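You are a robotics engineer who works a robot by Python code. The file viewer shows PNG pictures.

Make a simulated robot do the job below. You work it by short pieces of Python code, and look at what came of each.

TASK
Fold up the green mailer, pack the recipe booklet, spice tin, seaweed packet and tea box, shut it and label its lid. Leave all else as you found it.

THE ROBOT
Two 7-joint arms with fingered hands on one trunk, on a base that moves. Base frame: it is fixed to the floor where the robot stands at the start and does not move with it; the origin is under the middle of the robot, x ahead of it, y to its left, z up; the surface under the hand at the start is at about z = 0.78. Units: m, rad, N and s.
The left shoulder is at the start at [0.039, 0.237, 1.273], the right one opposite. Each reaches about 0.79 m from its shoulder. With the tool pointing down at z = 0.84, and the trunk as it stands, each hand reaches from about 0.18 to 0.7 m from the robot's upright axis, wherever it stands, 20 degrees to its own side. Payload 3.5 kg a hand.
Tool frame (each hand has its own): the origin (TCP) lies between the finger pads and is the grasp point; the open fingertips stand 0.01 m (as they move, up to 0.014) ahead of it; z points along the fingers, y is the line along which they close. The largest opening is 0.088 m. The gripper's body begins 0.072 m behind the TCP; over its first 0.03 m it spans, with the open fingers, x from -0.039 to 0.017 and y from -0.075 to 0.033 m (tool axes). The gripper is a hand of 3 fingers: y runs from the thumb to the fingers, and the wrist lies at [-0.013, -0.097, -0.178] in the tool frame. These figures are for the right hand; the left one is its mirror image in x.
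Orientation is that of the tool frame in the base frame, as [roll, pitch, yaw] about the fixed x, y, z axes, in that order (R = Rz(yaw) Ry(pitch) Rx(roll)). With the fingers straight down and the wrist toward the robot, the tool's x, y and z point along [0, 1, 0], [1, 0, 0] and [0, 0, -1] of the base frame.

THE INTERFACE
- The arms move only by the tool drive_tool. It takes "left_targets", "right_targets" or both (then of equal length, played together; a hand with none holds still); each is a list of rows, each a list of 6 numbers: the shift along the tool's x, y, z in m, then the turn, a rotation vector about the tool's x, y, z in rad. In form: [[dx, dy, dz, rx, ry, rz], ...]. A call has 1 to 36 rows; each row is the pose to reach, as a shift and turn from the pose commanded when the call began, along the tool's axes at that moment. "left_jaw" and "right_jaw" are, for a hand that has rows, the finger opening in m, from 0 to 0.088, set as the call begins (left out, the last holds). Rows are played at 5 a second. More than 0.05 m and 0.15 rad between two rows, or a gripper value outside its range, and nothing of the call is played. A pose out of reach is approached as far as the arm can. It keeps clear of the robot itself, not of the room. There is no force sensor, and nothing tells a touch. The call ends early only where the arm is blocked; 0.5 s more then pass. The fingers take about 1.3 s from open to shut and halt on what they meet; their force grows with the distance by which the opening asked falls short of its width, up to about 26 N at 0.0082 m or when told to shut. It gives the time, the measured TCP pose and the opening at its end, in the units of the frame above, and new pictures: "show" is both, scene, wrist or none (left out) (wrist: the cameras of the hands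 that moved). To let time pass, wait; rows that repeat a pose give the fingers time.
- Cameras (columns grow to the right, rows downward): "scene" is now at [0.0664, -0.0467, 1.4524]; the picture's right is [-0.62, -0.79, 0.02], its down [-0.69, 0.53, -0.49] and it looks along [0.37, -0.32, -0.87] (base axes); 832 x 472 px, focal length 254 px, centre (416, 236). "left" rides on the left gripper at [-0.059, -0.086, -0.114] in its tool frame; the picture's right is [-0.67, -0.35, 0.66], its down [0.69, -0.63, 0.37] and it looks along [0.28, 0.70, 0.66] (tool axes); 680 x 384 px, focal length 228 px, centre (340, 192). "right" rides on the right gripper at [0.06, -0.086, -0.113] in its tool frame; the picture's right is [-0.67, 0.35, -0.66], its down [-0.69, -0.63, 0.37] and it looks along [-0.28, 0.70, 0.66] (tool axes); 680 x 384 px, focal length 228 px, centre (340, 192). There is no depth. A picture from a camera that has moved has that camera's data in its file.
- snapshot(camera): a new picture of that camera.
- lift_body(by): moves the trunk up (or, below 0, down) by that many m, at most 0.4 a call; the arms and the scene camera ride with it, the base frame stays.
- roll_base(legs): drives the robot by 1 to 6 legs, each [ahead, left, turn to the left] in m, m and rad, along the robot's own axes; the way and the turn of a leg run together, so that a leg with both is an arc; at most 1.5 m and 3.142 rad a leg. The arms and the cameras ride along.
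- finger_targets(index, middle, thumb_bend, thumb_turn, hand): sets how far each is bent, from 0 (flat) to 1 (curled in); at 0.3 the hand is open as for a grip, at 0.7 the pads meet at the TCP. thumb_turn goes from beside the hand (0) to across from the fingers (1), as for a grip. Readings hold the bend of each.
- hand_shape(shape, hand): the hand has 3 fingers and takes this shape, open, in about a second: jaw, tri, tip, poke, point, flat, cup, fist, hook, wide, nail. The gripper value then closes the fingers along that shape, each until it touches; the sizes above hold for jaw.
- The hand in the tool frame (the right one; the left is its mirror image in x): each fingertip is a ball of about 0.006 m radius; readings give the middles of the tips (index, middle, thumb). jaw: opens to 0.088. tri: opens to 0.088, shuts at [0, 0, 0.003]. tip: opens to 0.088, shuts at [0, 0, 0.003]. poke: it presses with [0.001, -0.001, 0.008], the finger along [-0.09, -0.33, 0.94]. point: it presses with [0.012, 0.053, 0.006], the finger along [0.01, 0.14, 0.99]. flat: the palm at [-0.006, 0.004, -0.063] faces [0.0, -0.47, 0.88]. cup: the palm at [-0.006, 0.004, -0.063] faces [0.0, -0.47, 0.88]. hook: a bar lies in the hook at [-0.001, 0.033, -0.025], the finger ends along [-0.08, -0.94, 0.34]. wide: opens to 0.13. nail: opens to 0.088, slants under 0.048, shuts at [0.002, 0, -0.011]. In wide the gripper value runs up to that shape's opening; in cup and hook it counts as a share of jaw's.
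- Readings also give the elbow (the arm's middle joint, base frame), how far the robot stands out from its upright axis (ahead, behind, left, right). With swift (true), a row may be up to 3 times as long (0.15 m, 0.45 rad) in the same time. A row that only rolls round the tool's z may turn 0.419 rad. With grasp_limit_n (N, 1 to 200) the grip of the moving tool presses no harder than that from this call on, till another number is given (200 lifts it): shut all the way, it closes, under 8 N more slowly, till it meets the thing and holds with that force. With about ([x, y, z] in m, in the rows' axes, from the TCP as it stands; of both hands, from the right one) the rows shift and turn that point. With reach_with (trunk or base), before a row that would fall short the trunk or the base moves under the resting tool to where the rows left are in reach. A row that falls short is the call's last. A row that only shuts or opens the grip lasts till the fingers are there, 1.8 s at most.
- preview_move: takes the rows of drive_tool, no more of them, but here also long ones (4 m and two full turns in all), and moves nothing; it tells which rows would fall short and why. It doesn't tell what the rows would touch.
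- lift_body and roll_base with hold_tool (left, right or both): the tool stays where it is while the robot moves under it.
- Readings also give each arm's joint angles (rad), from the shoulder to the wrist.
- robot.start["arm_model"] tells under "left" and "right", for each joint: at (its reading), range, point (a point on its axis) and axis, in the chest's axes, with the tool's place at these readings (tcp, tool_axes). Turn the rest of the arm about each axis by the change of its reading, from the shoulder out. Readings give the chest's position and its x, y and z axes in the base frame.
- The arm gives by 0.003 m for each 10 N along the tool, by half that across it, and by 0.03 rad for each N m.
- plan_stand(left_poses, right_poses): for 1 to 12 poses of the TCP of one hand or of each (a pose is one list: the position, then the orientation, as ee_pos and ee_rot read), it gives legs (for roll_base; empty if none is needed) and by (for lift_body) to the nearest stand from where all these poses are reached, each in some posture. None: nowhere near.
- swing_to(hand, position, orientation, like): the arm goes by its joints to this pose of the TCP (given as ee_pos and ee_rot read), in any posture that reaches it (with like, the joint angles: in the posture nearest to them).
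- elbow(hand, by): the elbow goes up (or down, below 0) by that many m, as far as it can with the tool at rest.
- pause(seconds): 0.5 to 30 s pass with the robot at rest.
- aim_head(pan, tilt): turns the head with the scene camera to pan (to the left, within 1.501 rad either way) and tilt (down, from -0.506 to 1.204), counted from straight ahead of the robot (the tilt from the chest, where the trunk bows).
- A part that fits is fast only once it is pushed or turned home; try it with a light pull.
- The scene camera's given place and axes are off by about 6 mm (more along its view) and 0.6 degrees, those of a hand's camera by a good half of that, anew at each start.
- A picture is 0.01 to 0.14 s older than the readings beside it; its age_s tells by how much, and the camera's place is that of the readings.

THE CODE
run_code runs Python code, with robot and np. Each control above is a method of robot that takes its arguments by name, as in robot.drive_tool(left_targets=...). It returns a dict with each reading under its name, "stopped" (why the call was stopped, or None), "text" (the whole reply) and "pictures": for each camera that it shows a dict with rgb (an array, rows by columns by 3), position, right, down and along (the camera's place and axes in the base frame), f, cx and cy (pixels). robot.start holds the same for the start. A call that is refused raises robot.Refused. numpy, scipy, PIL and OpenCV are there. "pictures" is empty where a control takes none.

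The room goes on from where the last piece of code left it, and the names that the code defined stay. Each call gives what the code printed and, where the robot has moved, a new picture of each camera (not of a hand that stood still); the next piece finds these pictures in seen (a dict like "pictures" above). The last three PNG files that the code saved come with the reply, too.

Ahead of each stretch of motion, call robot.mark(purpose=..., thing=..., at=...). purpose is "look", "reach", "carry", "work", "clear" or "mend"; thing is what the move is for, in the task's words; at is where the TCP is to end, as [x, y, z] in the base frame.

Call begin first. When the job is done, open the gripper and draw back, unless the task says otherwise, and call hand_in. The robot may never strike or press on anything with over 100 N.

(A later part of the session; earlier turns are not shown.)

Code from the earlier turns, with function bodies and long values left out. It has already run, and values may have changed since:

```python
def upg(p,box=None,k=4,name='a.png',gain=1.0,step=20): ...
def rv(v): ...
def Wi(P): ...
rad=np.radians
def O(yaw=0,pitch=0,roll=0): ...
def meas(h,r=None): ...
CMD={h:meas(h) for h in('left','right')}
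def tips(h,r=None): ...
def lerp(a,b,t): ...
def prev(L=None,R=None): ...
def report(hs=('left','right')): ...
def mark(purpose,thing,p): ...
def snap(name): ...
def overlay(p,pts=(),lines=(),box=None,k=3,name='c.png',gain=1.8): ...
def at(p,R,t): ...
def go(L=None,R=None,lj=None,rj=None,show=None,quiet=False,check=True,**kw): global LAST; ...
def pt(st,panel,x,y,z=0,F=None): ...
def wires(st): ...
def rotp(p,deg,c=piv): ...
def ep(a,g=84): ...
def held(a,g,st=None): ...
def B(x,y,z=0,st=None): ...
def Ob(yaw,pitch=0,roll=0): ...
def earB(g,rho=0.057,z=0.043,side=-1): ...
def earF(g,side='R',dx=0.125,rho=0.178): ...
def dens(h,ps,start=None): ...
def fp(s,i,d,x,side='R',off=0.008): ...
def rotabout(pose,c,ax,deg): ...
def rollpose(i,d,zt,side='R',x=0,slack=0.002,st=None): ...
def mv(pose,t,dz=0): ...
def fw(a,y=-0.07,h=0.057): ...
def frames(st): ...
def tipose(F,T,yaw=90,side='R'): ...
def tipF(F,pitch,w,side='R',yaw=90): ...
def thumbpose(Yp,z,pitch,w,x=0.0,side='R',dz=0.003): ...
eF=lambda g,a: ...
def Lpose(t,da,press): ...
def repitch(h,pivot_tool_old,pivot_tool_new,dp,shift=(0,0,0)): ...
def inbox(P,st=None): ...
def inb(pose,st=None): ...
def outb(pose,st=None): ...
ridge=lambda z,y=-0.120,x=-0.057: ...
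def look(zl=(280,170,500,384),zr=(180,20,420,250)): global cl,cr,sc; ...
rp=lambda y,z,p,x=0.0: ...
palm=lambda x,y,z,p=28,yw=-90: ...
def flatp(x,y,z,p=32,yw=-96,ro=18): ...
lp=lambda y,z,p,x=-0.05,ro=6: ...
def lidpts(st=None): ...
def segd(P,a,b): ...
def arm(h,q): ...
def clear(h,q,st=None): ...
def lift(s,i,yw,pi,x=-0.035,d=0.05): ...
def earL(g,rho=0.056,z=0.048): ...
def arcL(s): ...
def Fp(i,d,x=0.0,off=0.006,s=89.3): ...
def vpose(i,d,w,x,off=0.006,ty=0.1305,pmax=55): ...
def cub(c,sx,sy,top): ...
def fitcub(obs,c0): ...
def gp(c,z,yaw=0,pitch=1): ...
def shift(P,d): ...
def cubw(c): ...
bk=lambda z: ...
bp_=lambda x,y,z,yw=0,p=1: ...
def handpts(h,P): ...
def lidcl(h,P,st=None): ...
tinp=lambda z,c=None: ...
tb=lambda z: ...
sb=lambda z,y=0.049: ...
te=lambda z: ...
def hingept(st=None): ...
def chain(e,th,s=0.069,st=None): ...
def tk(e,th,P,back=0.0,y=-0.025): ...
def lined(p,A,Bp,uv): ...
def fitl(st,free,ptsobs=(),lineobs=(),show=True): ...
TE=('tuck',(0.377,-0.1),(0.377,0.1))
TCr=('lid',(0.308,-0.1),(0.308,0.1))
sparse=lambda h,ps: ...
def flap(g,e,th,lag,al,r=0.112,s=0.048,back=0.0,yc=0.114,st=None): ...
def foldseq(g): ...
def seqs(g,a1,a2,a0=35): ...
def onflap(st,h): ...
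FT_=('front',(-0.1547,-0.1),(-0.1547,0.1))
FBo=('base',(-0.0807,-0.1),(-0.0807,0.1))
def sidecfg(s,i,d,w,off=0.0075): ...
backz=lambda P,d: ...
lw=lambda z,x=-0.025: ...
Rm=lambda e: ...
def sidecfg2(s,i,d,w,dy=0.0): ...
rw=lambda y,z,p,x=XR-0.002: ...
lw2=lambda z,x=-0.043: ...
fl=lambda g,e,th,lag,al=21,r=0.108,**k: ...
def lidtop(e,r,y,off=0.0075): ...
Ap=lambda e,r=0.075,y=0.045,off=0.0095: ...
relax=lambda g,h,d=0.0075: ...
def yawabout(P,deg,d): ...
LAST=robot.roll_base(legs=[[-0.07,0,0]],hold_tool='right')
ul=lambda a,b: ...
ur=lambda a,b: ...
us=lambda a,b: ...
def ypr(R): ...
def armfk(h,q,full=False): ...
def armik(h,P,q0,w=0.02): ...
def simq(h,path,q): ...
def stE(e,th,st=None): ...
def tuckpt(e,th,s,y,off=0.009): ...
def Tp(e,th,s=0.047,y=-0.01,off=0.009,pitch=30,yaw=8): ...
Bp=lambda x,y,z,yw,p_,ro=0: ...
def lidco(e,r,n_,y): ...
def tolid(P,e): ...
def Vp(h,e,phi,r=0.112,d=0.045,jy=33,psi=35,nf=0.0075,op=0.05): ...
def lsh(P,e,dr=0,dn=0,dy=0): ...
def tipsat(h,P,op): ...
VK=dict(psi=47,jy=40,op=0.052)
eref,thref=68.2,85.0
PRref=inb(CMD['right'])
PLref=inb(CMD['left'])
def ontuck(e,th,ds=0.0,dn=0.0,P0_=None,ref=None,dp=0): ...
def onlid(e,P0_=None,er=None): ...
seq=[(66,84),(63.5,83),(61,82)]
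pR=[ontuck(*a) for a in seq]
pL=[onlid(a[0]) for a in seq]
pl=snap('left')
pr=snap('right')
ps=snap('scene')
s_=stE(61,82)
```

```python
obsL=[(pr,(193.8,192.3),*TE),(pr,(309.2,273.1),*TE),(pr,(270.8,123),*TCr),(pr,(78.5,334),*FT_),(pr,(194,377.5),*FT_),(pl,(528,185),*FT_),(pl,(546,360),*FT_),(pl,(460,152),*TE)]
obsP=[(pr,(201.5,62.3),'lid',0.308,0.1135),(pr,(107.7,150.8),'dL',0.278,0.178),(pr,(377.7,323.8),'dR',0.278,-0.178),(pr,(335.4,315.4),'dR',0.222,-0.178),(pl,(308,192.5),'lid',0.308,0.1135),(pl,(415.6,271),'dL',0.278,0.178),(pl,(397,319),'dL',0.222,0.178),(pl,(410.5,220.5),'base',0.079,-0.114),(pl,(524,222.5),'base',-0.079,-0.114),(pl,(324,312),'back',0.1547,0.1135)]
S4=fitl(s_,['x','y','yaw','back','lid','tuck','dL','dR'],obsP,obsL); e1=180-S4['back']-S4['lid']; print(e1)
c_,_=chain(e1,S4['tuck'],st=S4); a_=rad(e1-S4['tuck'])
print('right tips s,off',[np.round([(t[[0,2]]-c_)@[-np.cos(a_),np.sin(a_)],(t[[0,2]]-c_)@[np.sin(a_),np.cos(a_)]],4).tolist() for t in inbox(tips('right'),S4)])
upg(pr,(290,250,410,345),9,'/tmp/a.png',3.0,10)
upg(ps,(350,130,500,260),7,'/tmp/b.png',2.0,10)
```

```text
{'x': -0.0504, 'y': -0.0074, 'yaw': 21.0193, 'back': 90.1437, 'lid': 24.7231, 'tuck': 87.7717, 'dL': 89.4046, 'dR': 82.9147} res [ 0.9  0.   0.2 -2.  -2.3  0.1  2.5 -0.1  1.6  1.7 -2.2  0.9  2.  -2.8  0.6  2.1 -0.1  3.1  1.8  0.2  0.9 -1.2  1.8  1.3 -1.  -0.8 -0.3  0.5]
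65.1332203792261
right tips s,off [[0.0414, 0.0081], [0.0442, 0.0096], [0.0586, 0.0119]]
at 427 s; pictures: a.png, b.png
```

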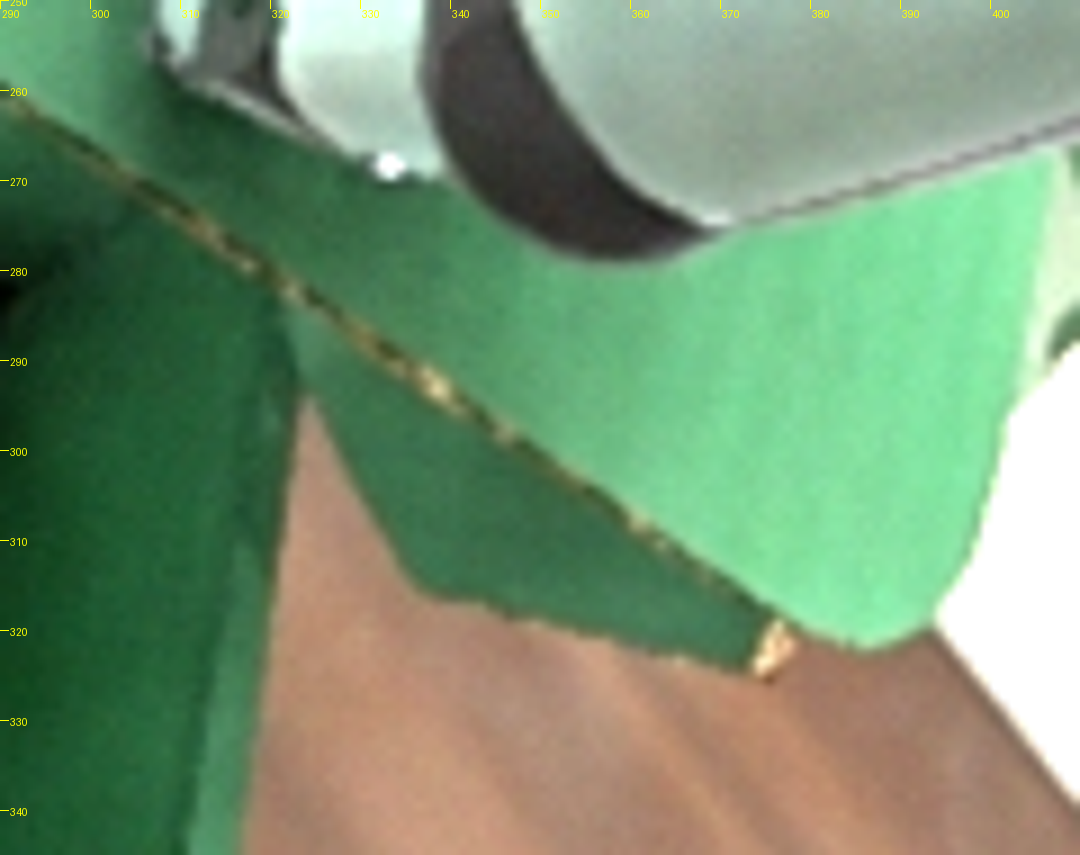

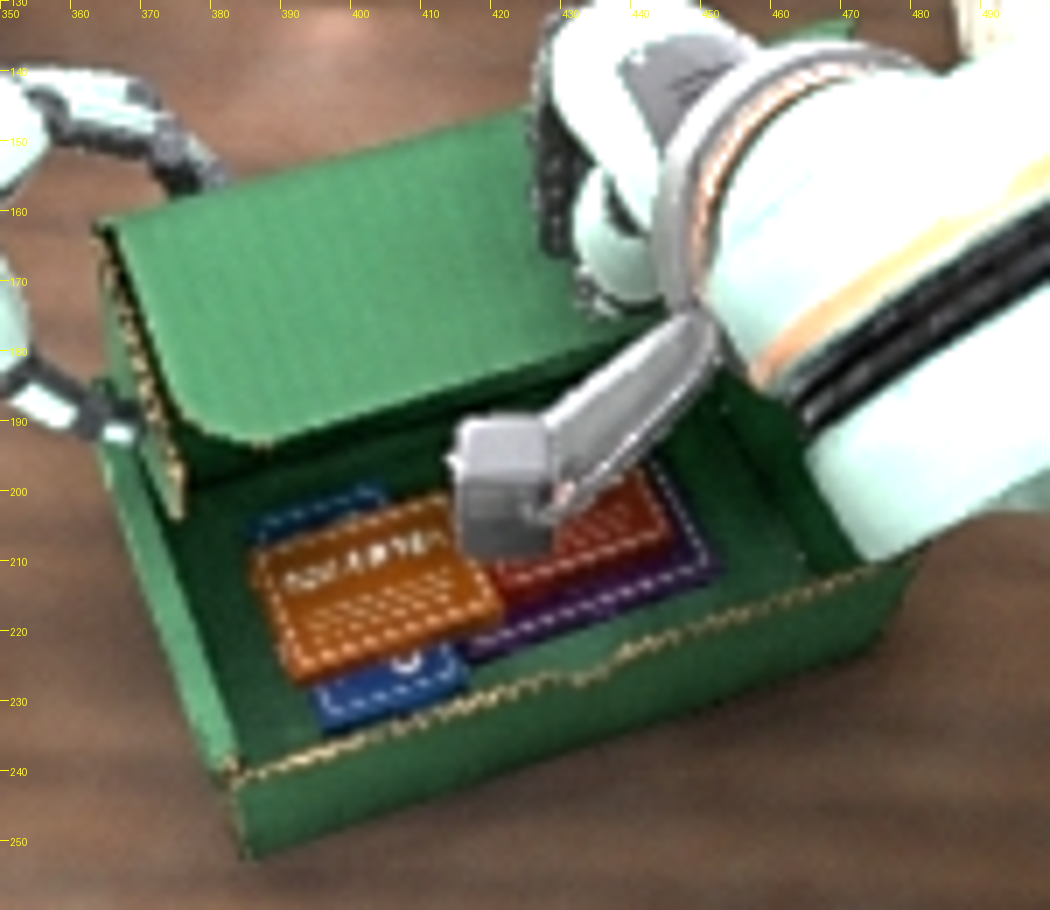

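```python
ST=dict(S4); e1=65.5
sF=stE(e1,52); LP=lidpts(sF)
VKR=dict(psi=45,jy=38,op=0.052)
V0,t3=Vp('right',e1,82,**VKR); print(np.round(t3,4).tolist(),ypr(V0[1]))
C0=CMD['right']
def LC(e,r,n_,y,R): return (outb((lidco(e,r,n_,y),np.eye(3)))[0],R)
print(tolid(inbox(C0[0]),e1),tolid(inbox(V0[0]),e1))
w=[LC(e1,0.195,-0.036,-0.02,lerp(C0,V0,0.12)[1]),LC(e1,0.212,-0.015,-0.07,lerp(C0,V0,0.45)[1]),LC(e1,0.19,0.012,-0.135,lerp(C0,V0,0.85)[1]),backz(lsh(V0,e1,0,0.003,-0.006),0.035),lsh(V0,e1,0,0.006,-0.009)]
pR=dens('right',w)
print(len(pR),prev(R=pR).split('\n')[0])
for P in pR:
    print(np.round(tolid(inbox(P[0]),e1),3),lidcl('right',P,sF).min(),np.round(min(np.linalg.norm(LP-t,axis=1).min() for t in tipsat('right',P,0.052)),3))
print(np.round(simq('right',pR,np.array(LAST['right_joint angles']))[-1],2))
for ee in(55,45,30):
    a=Vp('right',ee,95,**VKR)[0]; b=Vp('left',ee,95,**VK)[0]
    print(ee,np.round(armik('right',a,np.array(LAST['right_joint angles']))[0],2),np.round(armik('left',b,np.array(LAST['left_joint angles']))[0],2))
```

```text
[[0.1155, 0.0075, -0.0831], [0.1056, 0.0136, -0.0909], [0.112, -0.0415, -0.1259]] [61.7 19.1 29.3]
[ 0.1668 -0.0512 -0.0082] [ 0.1145 -0.0144 -0.1079]
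11 every row is in reach
[ 0.195 -0.036 -0.02 ] 0.04 0.016
[ 0.201 -0.029 -0.037] 0.047 0.01
[ 0.206 -0.022 -0.053] 0.055 0.012
[ 0.212 -0.015 -0.07 ] 0.062 0.02
[ 0.207 -0.008 -0.086] 0.058 0.021
[ 0.201 -0.002 -0.102] 0.062 0.022
[ 0.196  0.005 -0.119] 0.063 0.033
[ 0.19   0.012 -0.135] 0.064 0.05
[ 0.165  0.008 -0.134] 0.045 0.033
[ 0.139  0.004 -0.133] 0.033 0.027
[ 0.114 -0.008 -0.117] 0.021 0.015
[ 0.95  0.67 -0.46  1.2   2.35 -1.55 -0.19  0.    0.  ]
55 [ 1.45  1.06 -1.68  1.46 -0.18  0.82  1.43] [ 1.81  1.08 -2.2   2.24  2.37  0.82 -0.67]
45 [ 1.28  1.11 -1.53  1.55 -0.14  0.74  1.22] [ 1.73  1.02 -2.2   2.28  2.25  1.08 -0.93]
30 [ 0.99  1.11 -1.29  1.59 -0.12  0.73  0.86] [ 1.5   0.95 -2.12  2.27  2.02  1.37 -1.33]
at 427 s; pictures: scene
```

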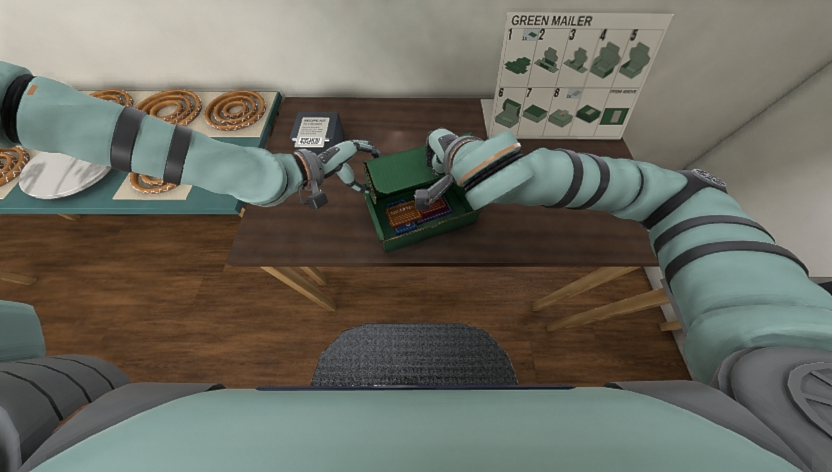

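```python
w=[LC(e1,0.208,-0.032,-0.018,lerp(C0,V0,0.1)[1]),LC(e1,0.225,-0.012,-0.068,lerp(C0,V0,0.45)[1]),LC(e1,0.196,0.012,-0.132,lerp(C0,V0,0.85)[1]),backz(lsh(V0,e1,0,0.004,-0.006),0.035),lsh(V0,e1,0,0.007,-0.009)]
pR=dens('right',w)
print([float(np.round(min(np.linalg.norm(LP-t,axis=1).min() for t in tipsat('right',P,0.052)),3)) for P in pR])
mark('mend','right dust flap',pR[-1][0])
go(R=pR,rj=0.052); report(['left'])
pl=snap('left'); pr=snap('right'); ps=snap('scene')
overlay(pr,[],wires(sF),(100,60,500,384),2.6,'/tmp/a.png',1.9)
overlay(pl,[],wires(sF),(290,60,600,384),3.0,'/tmp/b.png',1.9)
```

```text
[0.018, 0.02, 0.026, 0.033, 0.031, 0.029, 0.035, 0.049, 0.035, 0.028, 0.016]
NOTE ["right joints allow a turn about the tool's z of: [2.793, -0.873]"]
t 429.6
right tcp [ 0.0166 -0.1041  0.1756] err mm [0.5 2.9 0.5] rot [-0.2 -0.   0. ] open 0.0517 jaw [0.46, 0.47, 0.48, 1.0]
   tipsW [[0.0251, -0.0733, 0.1844], [0.0373, -0.079, 0.179], [0.0012, -0.1305, 0.1633]] tool [[0.0053, 0.0323, 0.005], [-0.009, 0.0313, 0.0031], [0.0, -0.0329, 0.002]] q [0.969, 0.714, -0.525, 1.241, 2.381, -1.489, -0.195]
left tcp [-0.0721  0.0925  0.1694] err mm [-0.5 -0.5  1. ] rot [-0.  -0.1  0. ] open 0.0519 jaw [0.47, 0.46, 0.47, 1.0]
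   tipsW [[-0.048, 0.0748, 0.1797], [-0.0394, 0.0855, 0.174], [-0.0997, 0.1033, 0.1545]] tool [[-0.0056, 0.0308, 0.0043], [0.0091, 0.0322, 0.0041], [0.0006, -0.033, 0.0029]] q [1.852, 1.159, -2.185, 2.21, 2.41, 0.618, -0.499]
at 430 s; pictures: scene, right, a.png, b.png
```

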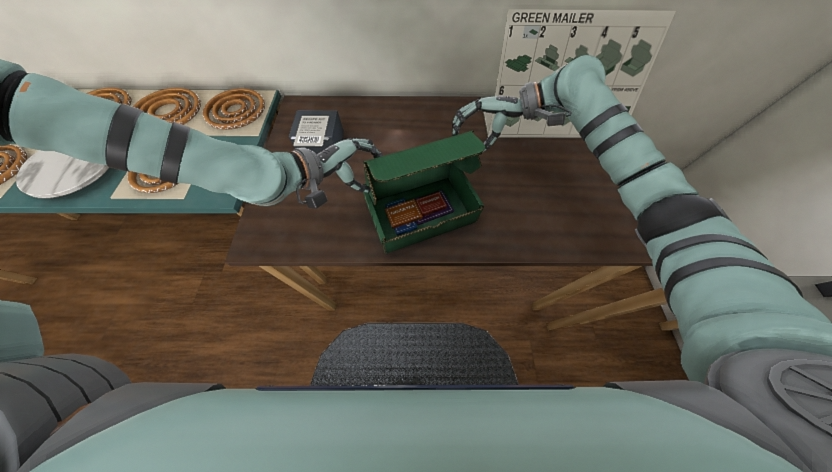

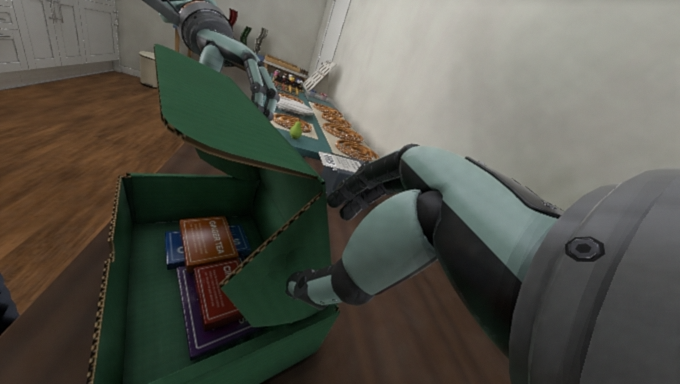

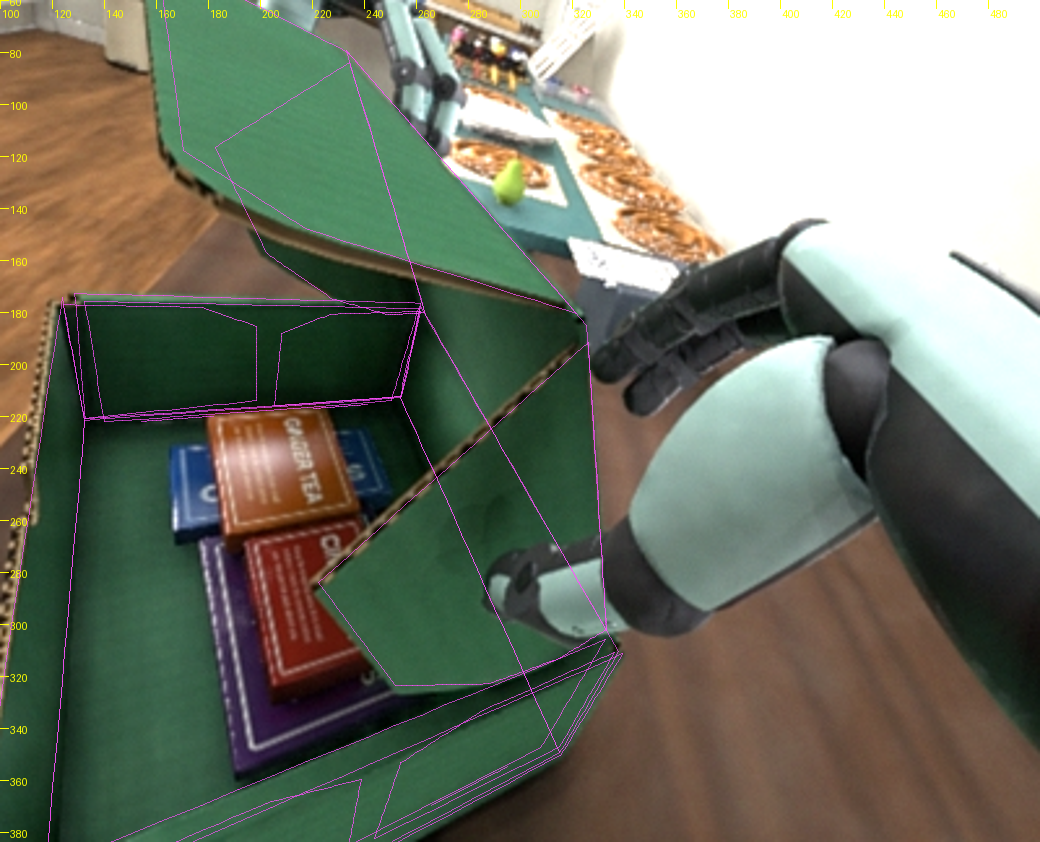

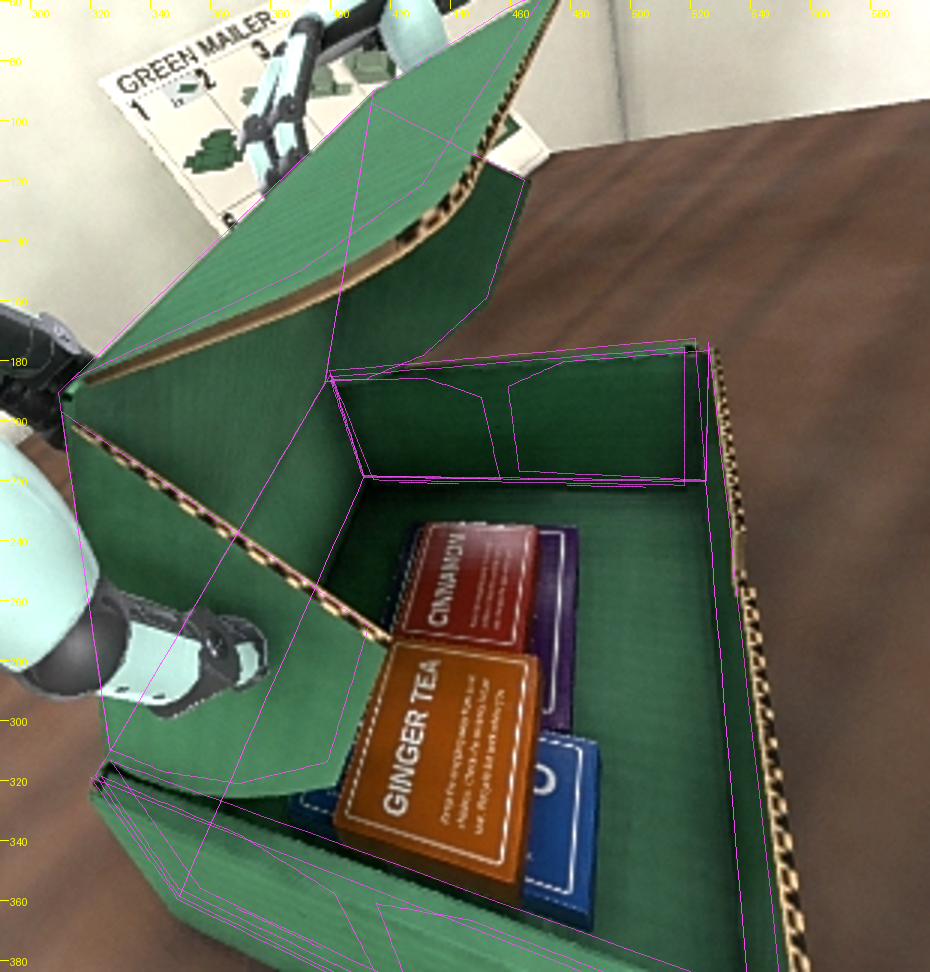

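```python
obsL=[(pr,(117.3,192.7),*FT_),(pr,(103,290.8),*FT_),(pl,(528.7,178.3),*FT_),(pl,(555,376.7),*FT_),(pl,(463.3,83.3),*TE),(pr,(159,90),*TE)]
obsP=[(pr,(324.2,183),'lid',0.308,-0.1135),(pr,(221.2,286.2),'dR',0.278,-0.178),(pr,(253,326.2),'dR',0.222,-0.178),(pr,(201.2,158.8),'dL',0.222,0.178),(pr,(333.5,304),'back',0.1547,-0.1135),
(pl,(311.7,191.7),'lid',0.308,0.1135),(pl,(420.7,273.3),'dL',0.278,0.178),(pl,(401.7,321),'dL',0.222,0.178),(pl,(466.7,119.3),'dR',0.278,-0.178),(pl,(325.7,314),'back',0.1547,0.1135)]
S5=fitl(sF,['x','y','yaw','front','lid','tuck','dL','dR'],obsP,obsL); e1=180-S5['back']-S5['lid']; print(e1)
ST=dict(S5)
for h_ in('left','right'): print(h_,np.round([tolid(t,e1) for t in inbox(tips(h_))],4).tolist(),np.round(tolid(inbox(CMD[h_][0]),e1),4),np.round(tolid(inbox(meas(h_)[0]),e1),4))
print(np.round(tolid(inbox(Vp('left',e1,93,**VK)[0][0]),e1),4),np.round(tolid(inbox(Vp('right',e1,93,**VKR)[0][0]),e1),4))
```

```text
{'x': -0.0524, 'y': -0.007, 'yaw': 21.6072, 'front': 86.6273, 'lid': 24.6411, 'tuck': 54.3129, 'dL': 87.9055, 'dR': 81.1446} res [-0.8  2.3  0.1  0.9 -1.2 -0.4 -1.5 -2.  -1.2 -2.   0.3  1.2 -2.5  0.5  0.7 -1.9 -1.   0.6  1.7 -0.3 -0.3 -0.1 -1.2  0.8  0.3 -0.5]
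65.21522392148404
left [[0.1153, 0.0023, 0.0745], [0.1052, 0.0108, 0.0812], [0.1082, -0.0423, 0.1199]] [ 0.1115 -0.0162  0.1001] [ 0.1126 -0.0164  0.0998]
right [[0.114, 0.0165, -0.0901], [0.1052, 0.0226, -0.0999], [0.113, -0.0316, -0.1346]] [ 0.1143 -0.0063 -0.1182] [ 0.1141 -0.0047 -0.1156]
[ 0.1144 -0.0136  0.099 ] [ 0.1145 -0.0144 -0.0998]
at 430 s; pictures: none, as the robot has not moved
```

```python
eref=e1
PLref=inb(lsh(CMD['left'],e1,0,0,-0.0035)); PRr=inb(Vp('right',e1,92.5,nf=0.0045,**VKR)[0])
L0=CMD['left']; L1=outb(PLref)
es=[63,60,57,53.5,50]
pR=[Vp('right',e1,82,nf=0.008,**VKR)[0],Vp('right',e1,87,nf=0.006,**VKR)[0],outb(PRr)]+[onlid(e_,PRr,e1) for e_ in es]
pL=[L0,lerp(L0,L1,0.5),L1]+[onlid(e_,PLref,e1) for e_ in es]
print(prev(L=pL+[onlid(e_,PLref,e1) for e_ in(43,36,29)],R=pR+[onlid(e_,PRr,e1) for e_ in(43,36,29)]).split('\n')[0])
mark('work','mailer lid',pR[-1][0])
go(L=pL,R=pR)
pl=snap('left'); pr=snap('right'); ps=snap('scene')
s_=stE(51,54); s_['dL']=s_['dR']=91
overlay(pr,[],wires(s_),(60,40,460,384),2.6,'/tmp/a.png',1.9)
overlay(pl,[],wires(s_),(290,60,600,384),3.0,'/tmp/b.png',1.9)
```

```text
every row is in reach
NOTE ["left joints allow a turn about the tool's z of: [4.887, -0.873]", "right joints allow a turn about the tool's z of: [2.443, -1.047]"]
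t 431.6
left tcp [-0.0915  0.0811  0.1513] err mm [-0.1 -0.3  2.3] rot [-0.3  0.1 -0. ] open 0.0543 jaw [0.46, 0.46, 0.44, 1.0]
   tipsW [[-0.07, 0.063, 0.1676], [-0.0609, 0.0733, 0.163], [-0.1147, 0.0931, 0.1314]] tool [[-0.0053, 0.032, 0.0023], [0.0091, 0.0322, 0.0041], [0.0003, -0.0327, 0.003]] q [1.778, 1.051, -2.229, 2.302, 2.26, 1.052, -0.885]
right tcp [-0.022  -0.1015  0.1504] err mm [-0.4  0.8 -0.1] rot [-0.3 -0.2  0.1] open 0.0525 jaw [0.46, 0.47, 0.46, 0.99]
   tipsW [[-0.0167, -0.0718, 0.1639], [-0.0034, -0.0769, 0.1613], [-0.0326, -0.1256, 0.1309]] tool [[0.0053, 0.0323, 0.005], [-0.009, 0.0313, 0.0031], [-0.0005, -0.0325, 0.0036]] q [0.705, 0.709, -0.386, 1.529, 2.244, -1.306, -0.442]
at 432 s; pictures: scene, right, left, a.png, b.png
```

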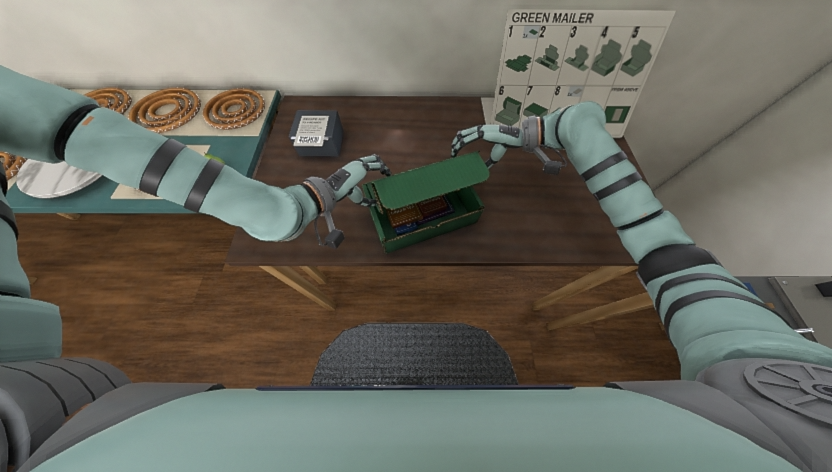

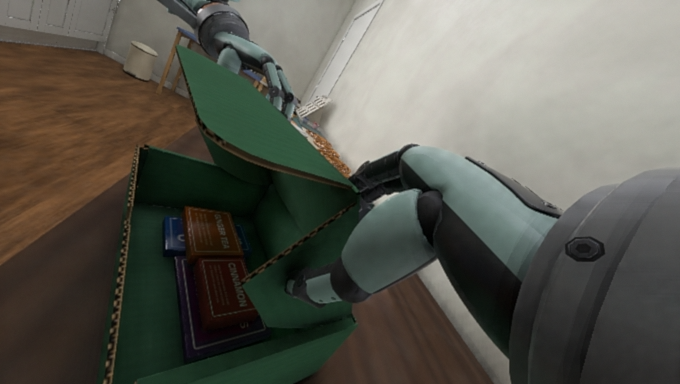

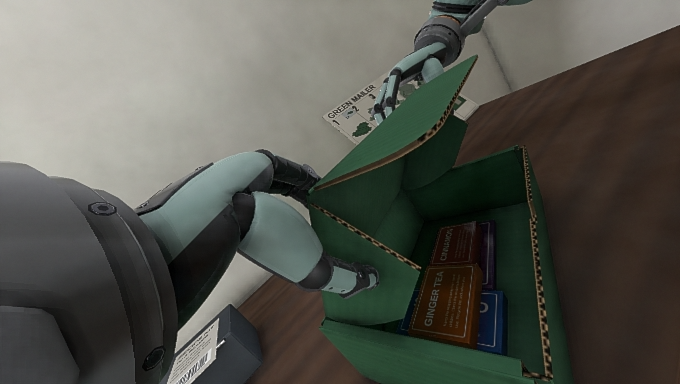

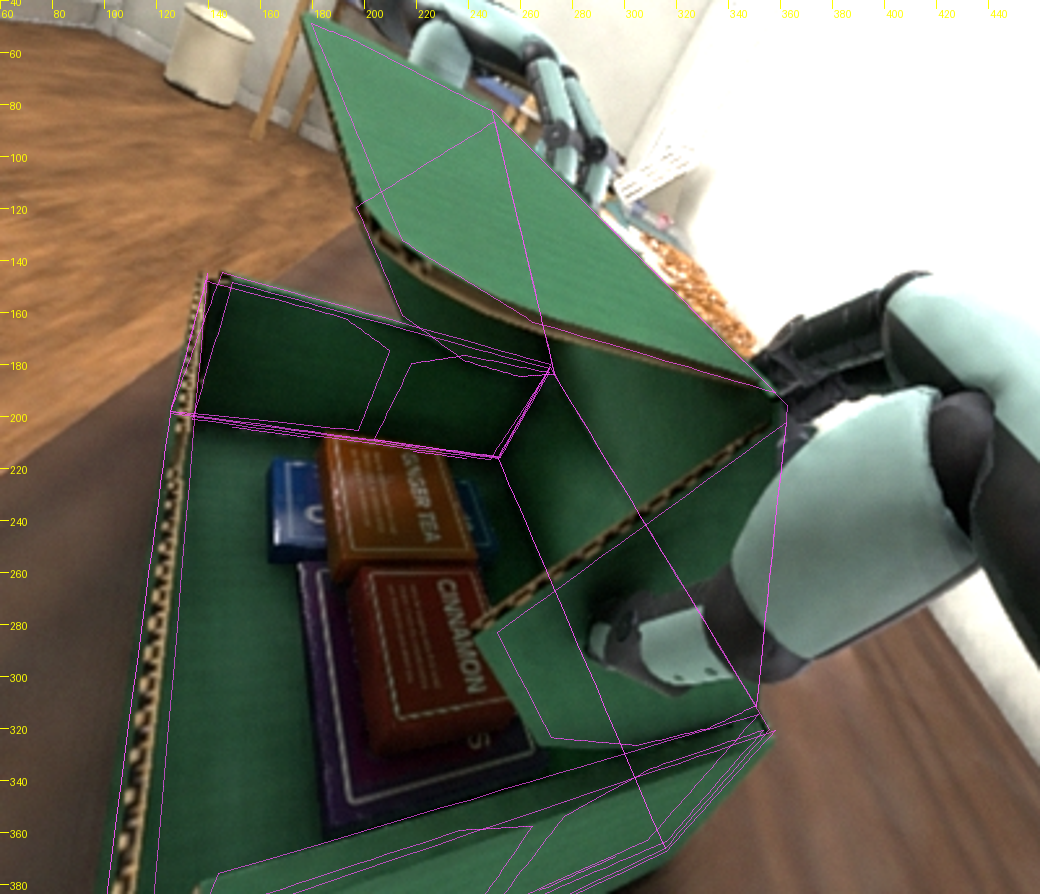

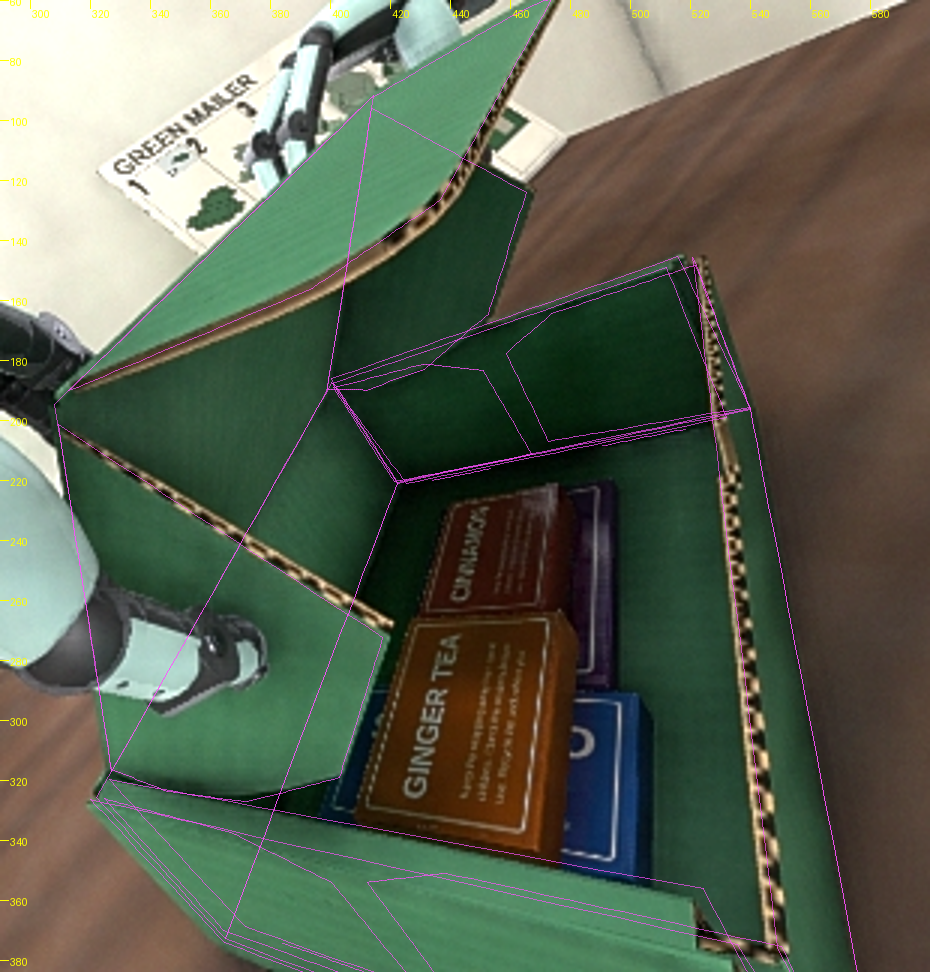

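```python
es=[46,42,38,34,30]
pL=[onlid(e_,PLref,e1) for e_ in es]; pR=[onlid(e_,PRr,e1) for e_ in es]
for h_,P in(('left',pL[-1]),('right',pR[-1])):
    print(h_,np.round(inbox(tipsat(h_,P,0.052)),3).tolist(),[np.round(np.r_[inbox(p_),r_],3).tolist() for p_,r_ in handpts(h_,P)],ypr(P[1]))
RA=O(-72,6,-20)
def Ac(e,r=0.085,y=0.012,off=0.0075,op=0.012,R=None):
    R=RA if R is None else R
    n_=np.array([np.sin(rad(e)),0,np.cos(rad(e))]); t3=tipsat('left',(np.zeros(3),R),op)
    t=t3[np.argmin(t3@n_)]; m=t3.mean(0); p=lidco(e,r,off,y)-m; p+=n_*((m-t)@n_)
    return outb((p,R))
E2=31; V=pL[-1]; A=Ac(30,off=0.005)
print(np.round([tolid(t,30) for t in inbox(tipsat('left',A,0.012))],4).tolist())
w=[(lsh(V,30,-0.004,0.03,0.008)[0],lerp(V,A,0.15)[1]),LC(30,0.10,0.04,0.095,lerp(V,A,0.55)[1]),LC(30,0.088,0.032,0.045,lerp(V,A,0.9)[1]),Ac(30,off=0.02),A]
pL2=dens('left',w,start=V); sF=stE(31,54)
print(len(pL2),prev(L=pL+pL2,R=pR+[pR[-1]]*len(pL2)).split('\n')[0])
for P in pL2:
    dl=min(np.linalg.norm(a_-b_)-ra-rb for a_,ra in handpts('left',P) for b_,rb in handpts('right',pR[-1]))
    print(np.round([tolid(t,30)[1:] for t in inbox(tipsat('left',P,0.045))[[0,2]]],3).tolist(),lidcl('left',P,sF).min(),round(dl,3))
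print(np.round(simq('left',pL+pL2,np.array(LAST['left_joint angles']))[[4,-1]],2))
```

```text
left [[-0.016, 0.071, 0.135], [-0.004, 0.078, 0.136], [-0.033, 0.116, 0.091]] [[-0.149, 0.185, 0.134, 0.024], [-0.14, 0.216, 0.153, 0.015], [-0.116, 0.266, 0.179, 0.05], [-0.085, 0.211, 0.166, 0.04], [-0.06, 0.16, 0.164, 0.028], [-0.042, 0.117, 0.173, 0.02], [-0.061, 0.156, 0.132, 0.018], [-0.021, 0.085, 0.161, 0.014]] [-41.6  43.1   6.1]
right [[-0.017, -0.075, 0.136], [-0.006, -0.083, 0.136], [-0.039, -0.118, 0.091]] [[-0.156, -0.182, 0.139, 0.024], [-0.147, -0.214, 0.156, 0.015], [-0.125, -0.266, 0.18, 0.05], [-0.091, -0.213, 0.167, 0.04], [-0.064, -0.163, 0.165, 0.028], [-0.043, -0.121, 0.174, 0.02], [-0.067, -0.158, 0.133, 0.018], [-0.021, -0.089, 0.162, 0.014]] [79.  43.  -1.8]
[[0.0893, 0.0103, 0.0025], [0.0759, 0.0125, 0.0061], [0.0898, 0.005, 0.0274]]
9 every row is in reach
[[0.03, 0.08], [-0.009, 0.123]] 0.037 0.153
[[0.037, 0.076], [0.002, 0.122]] 0.041 0.15
[[0.044, 0.071], [0.012, 0.12]] 0.048 0.146
[[0.05, 0.067], [0.022, 0.118]] 0.058 0.144
[[0.046, 0.05], [0.021, 0.103]] 0.053 0.126
[[0.041, 0.033], [0.021, 0.087]] 0.053 0.109
[[0.037, 0.016], [0.02, 0.071]] 0.052 0.093
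[[0.029, -0.013], [0.016, 0.043]] 0.045 0.066
[[0.014, -0.013], [0.001, 0.043]] 0.03 0.061
[[ 1.55  0.89 -2.2   2.28  1.95  1.51 -1.4   0.    0.  ]
 [ 1.84  0.79 -2.04  1.72  2.67 -0.12 -0.42  0.    0.  ]]
at 432 s; pictures: scene
```

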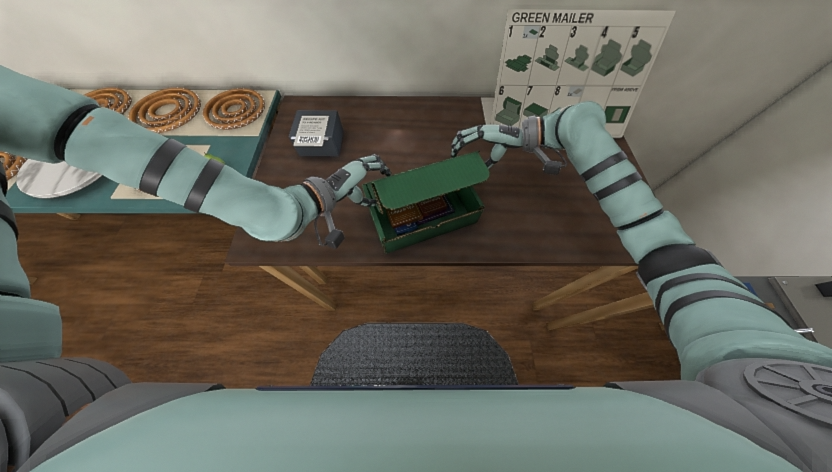

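```python
RA=O(-80,-5,-26)
A=Ac(30,r=0.088,y=0.008,off=0.0035,op=0.052)
print(np.round([tolid(t,30) for t in inbox(tipsat('left',A,0.052))],4).tolist())
w=[(lsh(V,30,-0.004,0.032,0.016)[0],lerp(V,A,0.12)[1]),LC(30,0.10,0.042,0.10,lerp(V,A,0.5)[1]),LC(30,0.09,0.034,0.045,lerp(V,A,0.88)[1]),Ac(30,r=0.088,y=0.008,off=0.018,op=0.052),A]
pL2=dens('left',w,start=V)
for P in pL2:
    dl=min(np.linalg.norm(a_-b_)-ra-rb for a_,ra in handpts('left',P) for b_,rb in handpts('right',pR[-1]))
    print(np.round([tolid(t,30)[1:] for t in inbox(tipsat('left',P,0.052))[[0,2]]],3).tolist(),lidcl('left',P,sF).min(),round(dl,3))
t_=prev(L=pL+pL2,R=pR+[pR[-1]]*len(pL2)).split('\n')[0]; print(t_)
if 'every row' in t_:
    mark('work','mailer lid',A[0])
    go(L=pL+pL2,R=pR+[pR[-1]]*len(pL2))
    pl=snap('left'); pr=snap('right'); ps=snap('scene')
    s_=stE(31,54); s_['dL']=s_['dR']=89
    overlay(pr,[],wires(s_),(60,40,460,384),2.6,'/tmp/a.png',1.9)
    overlay(ps,[],wires(s_),(350,130,510,270),6,'/tmp/b.png',1.9)
```

```text
[[0.09, 0.0039, -0.0145], [0.0763, 0.0048, -0.0118], [0.0977, 0.0035, 0.0503]]
[[0.034, 0.085], [-0.009, 0.134]] 0.042 0.161
[[0.04, 0.079], [0.002, 0.132]] 0.049 0.155
[[0.046, 0.074], [0.013, 0.13]] 0.056 0.15
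[[0.052, 0.068], [0.025, 0.128]] 0.065 0.146
[[0.046, 0.049], [0.025, 0.111]] 0.061 0.125
[[0.04, 0.03], [0.026, 0.094]] 0.055 0.105
[[0.034, 0.012], [0.027, 0.076]] 0.048 0.087
[[0.018, -0.014], [0.018, 0.05]] 0.033 0.058
[[0.004, -0.014], [0.003, 0.05]] 0.018 0.055
every row is in reach
NOTE ["left joints allow a turn about the tool's z of: [1.222, -1.222]", "right joints allow a turn about the tool's z of: [2.618, -3.491]"]
t 435.7
left tcp [-0.0547  0.0108  0.1283] err mm [-0.  -1.1  2.1] rot [-0.1  0.3 -0.1] open 0.0507 jaw [0.47, 0.46, 0.48, 1.0]
   tipsW [[-0.043, -0.0195, 0.1258], [-0.0326, -0.0122, 0.1192], [-0.0723, 0.0385, 0.1293]] tool [[-0.0053, 0.032, 0.0023], [0.0089, 0.0318, 0.0026], [0.0004, -0.0328, 0.0019]] q [1.698, 0.75, -1.794, 1.515, 2.59, -0.67, -0.113]
right tcp [-0.0406 -0.1098  0.1157] err mm [ 0.5  0.3 -0.5] rot [-0.2  0.1 -0. ] open 0.0515 jaw [0.47, 0.49, 0.46, 1.0]
   tipsW [[-0.041, -0.0839, 0.1339], [-0.0267, -0.0884, 0.1343], [-0.0441, -0.131, 0.091]] tool [[0.0055, 0.031, 0.0037], [-0.0094, 0.03, 0.0027], [-0.0005, -0.0325, 0.0036]] q [0.463, 0.581, -0.22, 1.6, 2.231, -1.26, -0.894]
at 436 s; pictures: scene, right, left, a.png, b.png
```

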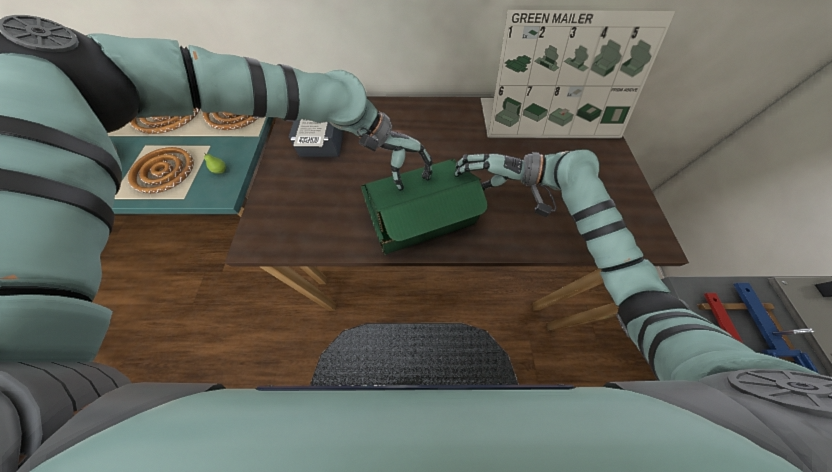

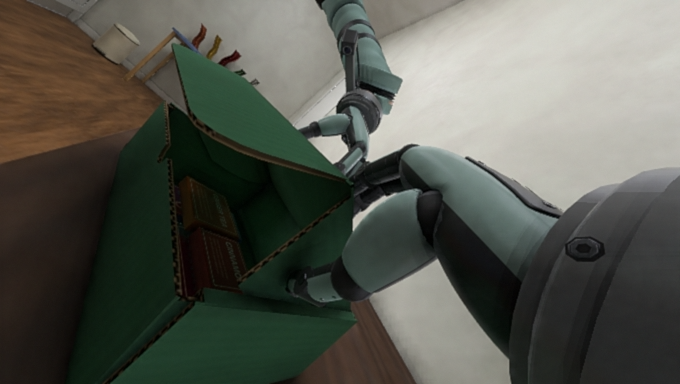

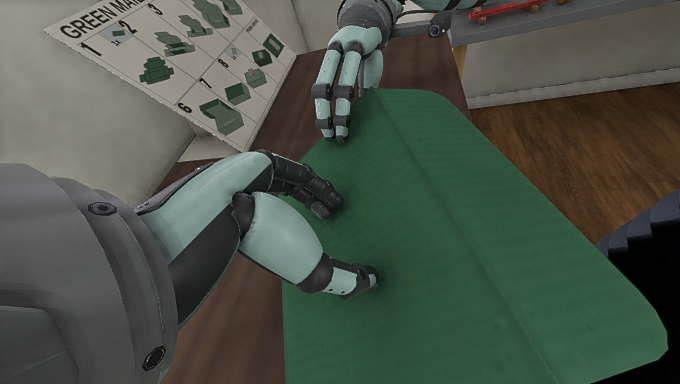

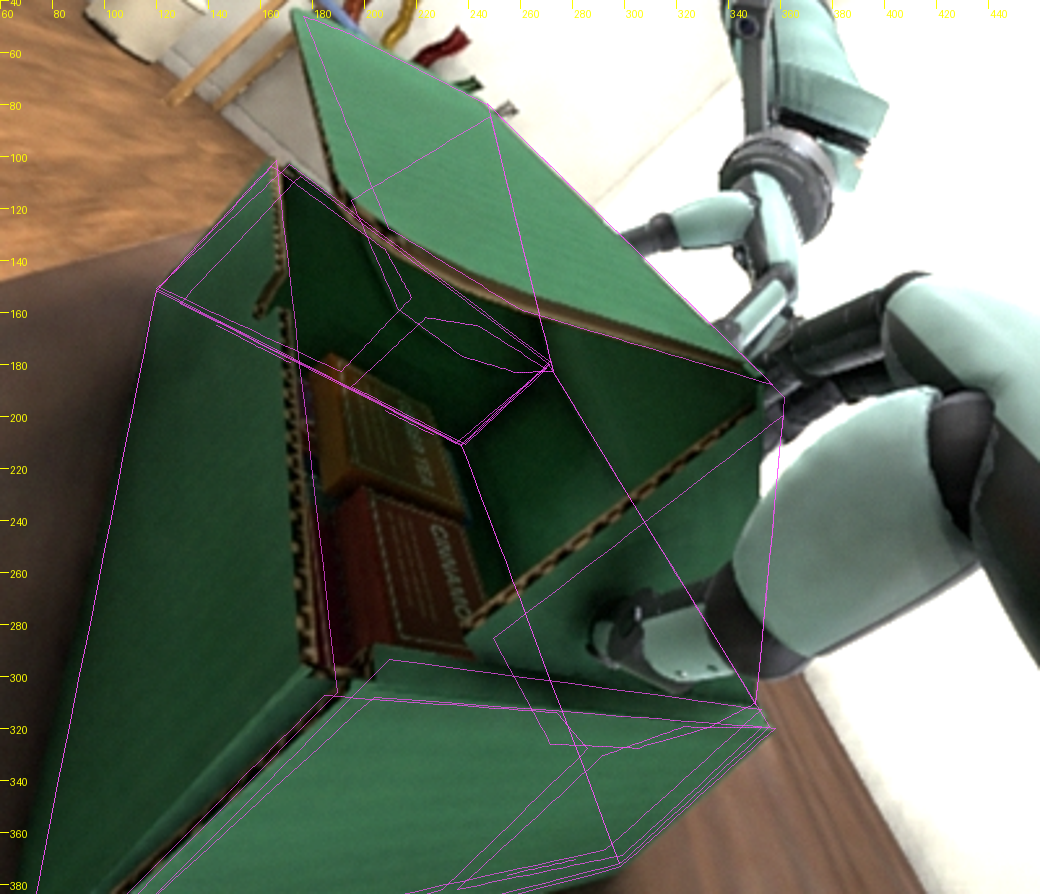

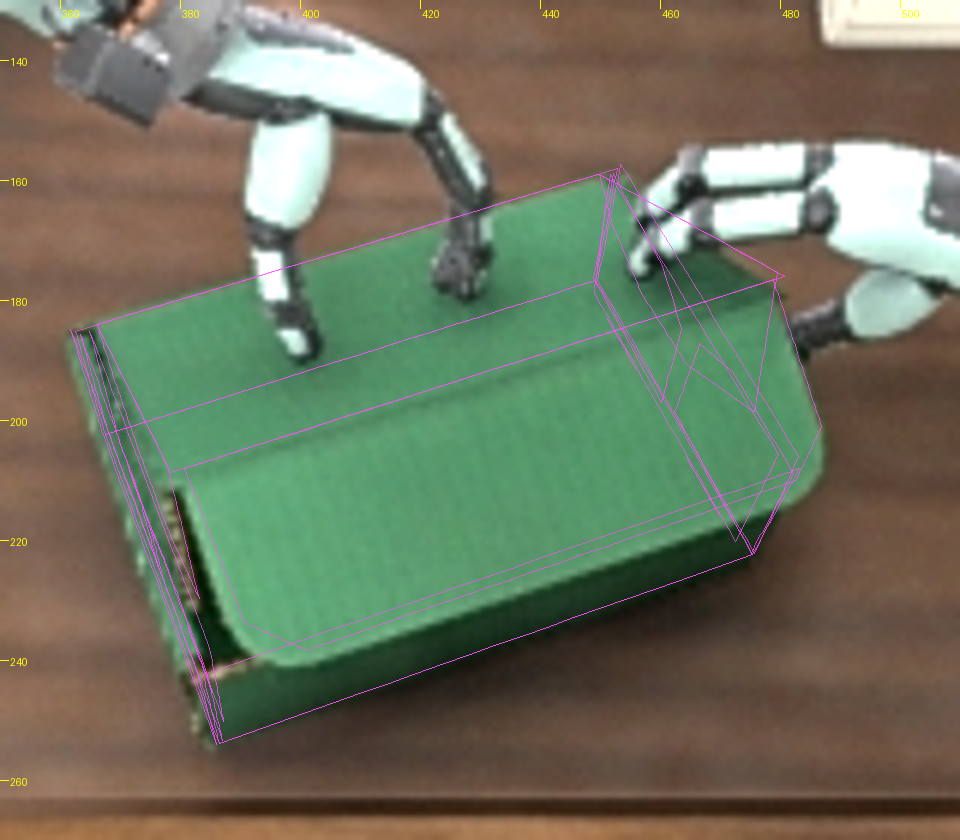

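```python
obsL=[(pr,(183,86),*TE),(pr,(171,180),*FT_),(pr,(176.5,280),*FT_),(ps,(425,233.3),*TE),(ps,(466.7,219),*TE),(pl,(480,262),*TCr),(pl,(545,365),*TCr),(pl,(550,200),*TE),(pl,(620,275),*TE),(pr,(96,256),*FBo)]
obsP=[(pr,(351.5,188),'lid',0.308,-0.1135),(pr,(238,281.5),'dR',0.278,-0.178),(pr,(166.5,102.3),'front',-0.1547,0.1215),(pr,(351,311),'back',0.1547,-0.1135),(ps,(378,211),'lid',0.308,0.1135),(ps,(479.7,178.3),'lid',0.308,-0.1135),(pl,(372,88),'lid',0.308,-0.1135)]
S6=fitl(s_,['x','y','yaw','front','lid','tuck','dR'],obsP,obsL); e2=180-S6['back']-S6['lid']; print(e2)
ST=dict(S6)
for h_ in('left','right'): print(h_,np.round([tolid(t,e2) for t in inbox(tips(h_))],4).tolist())
print('front top',np.round(inbox(pt(ST,'front',-0.1547,0)) if np.linalg.norm(pt(ST,'front',-0.1547,0))<0.3 else inbox(Wi(pt(ST,'front',-0.1547,0))),4),'hinge',hingept())
for ee in(e2,25,20,15,10):
    print(round(ee,1),[(th_,np.round(chain(ee,th_)[1],4).tolist()) for th_ in(90,96,100,104)])
```

```text
{'x': -0.0554, 'y': -0.006, 'yaw': 20.7209, 'front': 86.7081, 'lid': 59.9919, 'tuck': 51.9021, 'dR': 89.7294} res [ 0.3  1.  -1.   0.3 -0.8 -2.1 -1.9 -0.3 -0.9  0.   1.3  0.8 -0.7 -0.5  0.1  0.1 -0.9 -1.  -0.5 -0.5 -1.6 -1.9  1.6  2.4]
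29.864375444200498
left [[0.0896, 0.0082, -0.017], [0.0758, 0.0087, -0.0139], [0.0974, 0.0079, 0.0476]]
right [[0.1118, 0.0049, -0.0779], [0.1018, 0.0111, -0.0872], [0.1074, -0.0421, -0.1209]]
front top [-0.0849  0.      0.0739] hinge [0.0805 0.074 ]
29.9 [(90, [-0.0868, 0.0905]), (96, [-0.0803, 0.0872]), (100, [-0.0759, 0.0854]), (104, [-0.0713, 0.084])]
25 [(90, [-0.0876, 0.0763]), (96, [-0.0809, 0.0735]), (100, [-0.0763, 0.0721]), (104, [-0.0716, 0.0711])]
20 [(90, [-0.0871, 0.0616]), (96, [-0.0802, 0.0595]), (100, [-0.0755, 0.0585]), (104, [-0.0708, 0.0578])]
15 [(90, [-0.0854, 0.047]), (96, [-0.0784, 0.0455]), (100, [-0.0736, 0.0449]), (104, [-0.0688, 0.0447])]
10 [(90, [-0.0824, 0.0327]), (96, [-0.0753, 0.0318]), (100, [-0.0705, 0.0316]), (104, [-0.0656, 0.0318])]
at 436 s; pictures: none, as the robot has not moved
```

```python
def Tq(e,th,s=0.047,y=-0.002,off=0.0078,pitch=30,yaw=2):
    "right finger pair (jaw 0.003) on the tuck's outer face"
    return outb(at(tuckpt(e,th,s,y,off),O(yaw,pitch,0),np.array([-0.002,0.0075,0.0037])))
C0=CMD['right']; T0=Tq(e2,52,0.044,off=0.014,pitch=28)
w1=[(lsh(C0,e2,0.003,0.022,-0.026)[0],lerp(C0,T0,0.08)[1]),(outb((np.array([-0.07,-0.135,0.172]),np.eye(3)))[0],lerp(C0,T0,0.4)[1])]
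w2=[(outb((np.array([-0.095,-0.075,0.18]),np.eye(3)))[0],lerp(C0,T0,0.8)[1]),Tq(e2,52,0.044,y=-0.02,off=0.026,pitch=28),T0]
push=[Tq(e2,th_,s__,pitch=p_) for th_,s__,p_ in[(56,0.045,28),(66,0.046,32),(76,0.047,36),(86,0.048,40),(95,0.049,44),(103,0.049,47)]]
p1=dens('right',w1); p2=dens('right',w2,start=p1[-1])+push
low=[Tq(ee,103,s__,pitch=47) for ee,s__ in[(26,0.047),(22,0.042)]]
print(len(p1),len(p2),prev(R=p1+p2+low).split('\n')[0])
sF=stE(e2,52); LP=lidpts(sF)
for i_,P in enumerate(p1+p2[:-6]):
    dl=min(np.linalg.norm(a_-b_)-ra-rb for a_,ra in handpts('right',P) for b_,rb in handpts('left',CMD['left']))
    op_=0.052 if i_<len(p1)+1 else 0.02
    print(np.round(inbox(P[0]),3),lidcl('right',P,sF).min(),np.round(min(np.linalg.norm(LP-t,axis=1).min() for t in tipsat('right',P,op_)),3),round(dl,3))
for P in [push[0],push[-1],low[-1]]:
    print(np.round(inbox(tipsat('right',P,0.003)),4).tolist(),round(min(np.linalg.norm(a_-b_)-ra-rb for a_,ra in handpts('right',P) for b_,rb in handpts('left',CMD['left'])),3))
print(np.round(simq('right',p1+p2+low,np.array(LAST['right_joint angles']))[:,3],2))
```

```text
4 12 right hand would fall short: row 8, 9, 10, 11 (row 8: joint 4 at its end (1 is at the shoulder); short by 0.019 m and 0.052 rad; another posture of the arm reaches the last pose; with reach_with the robot looks for a place from which the rows are in reach)
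[-0.015 -0.128  0.137] 0.036 0.031 0.079
[-0.033 -0.131  0.148] 0.038 0.032 0.092
[-0.052 -0.133  0.16 ] 0.043 0.033 0.106
[-0.07  -0.135  0.172] 0.053 0.039 0.122
[-0.078 -0.115  0.175] 0.054 0.03 0.114
[-0.087 -0.095  0.177] 0.057 0.033 0.108
[-0.095 -0.075  0.18 ] 0.061 0.038 0.104
[-0.103 -0.047  0.169] 0.053 0.034 0.095
[-0.111 -0.018  0.158] 0.045 0.025 0.094
[-0.107 -0.     0.146] 0.034 0.016 0.087
[[-0.0962, 0.005, 0.1379], [-0.0957, -0.009, 0.1379], [-0.1101, -0.0005, 0.1304]] 0.085
[[-0.0742, 0.005, 0.1062], [-0.0737, -0.009, 0.1062], [-0.0849, -0.0004, 0.0945]] 0.073
[[-0.0759, 0.005, 0.0917], [-0.0755, -0.009, 0.0917], [-0.0867, -0.0004, 0.08]] 0.075
[1.6  1.77 1.93 2.08 2.23 2.37 2.48 2.51 2.51 2.48 2.46 2.43 2.39 2.34 2.28 2.23 2.21 2.19]
at 436 s; pictures: scene
```

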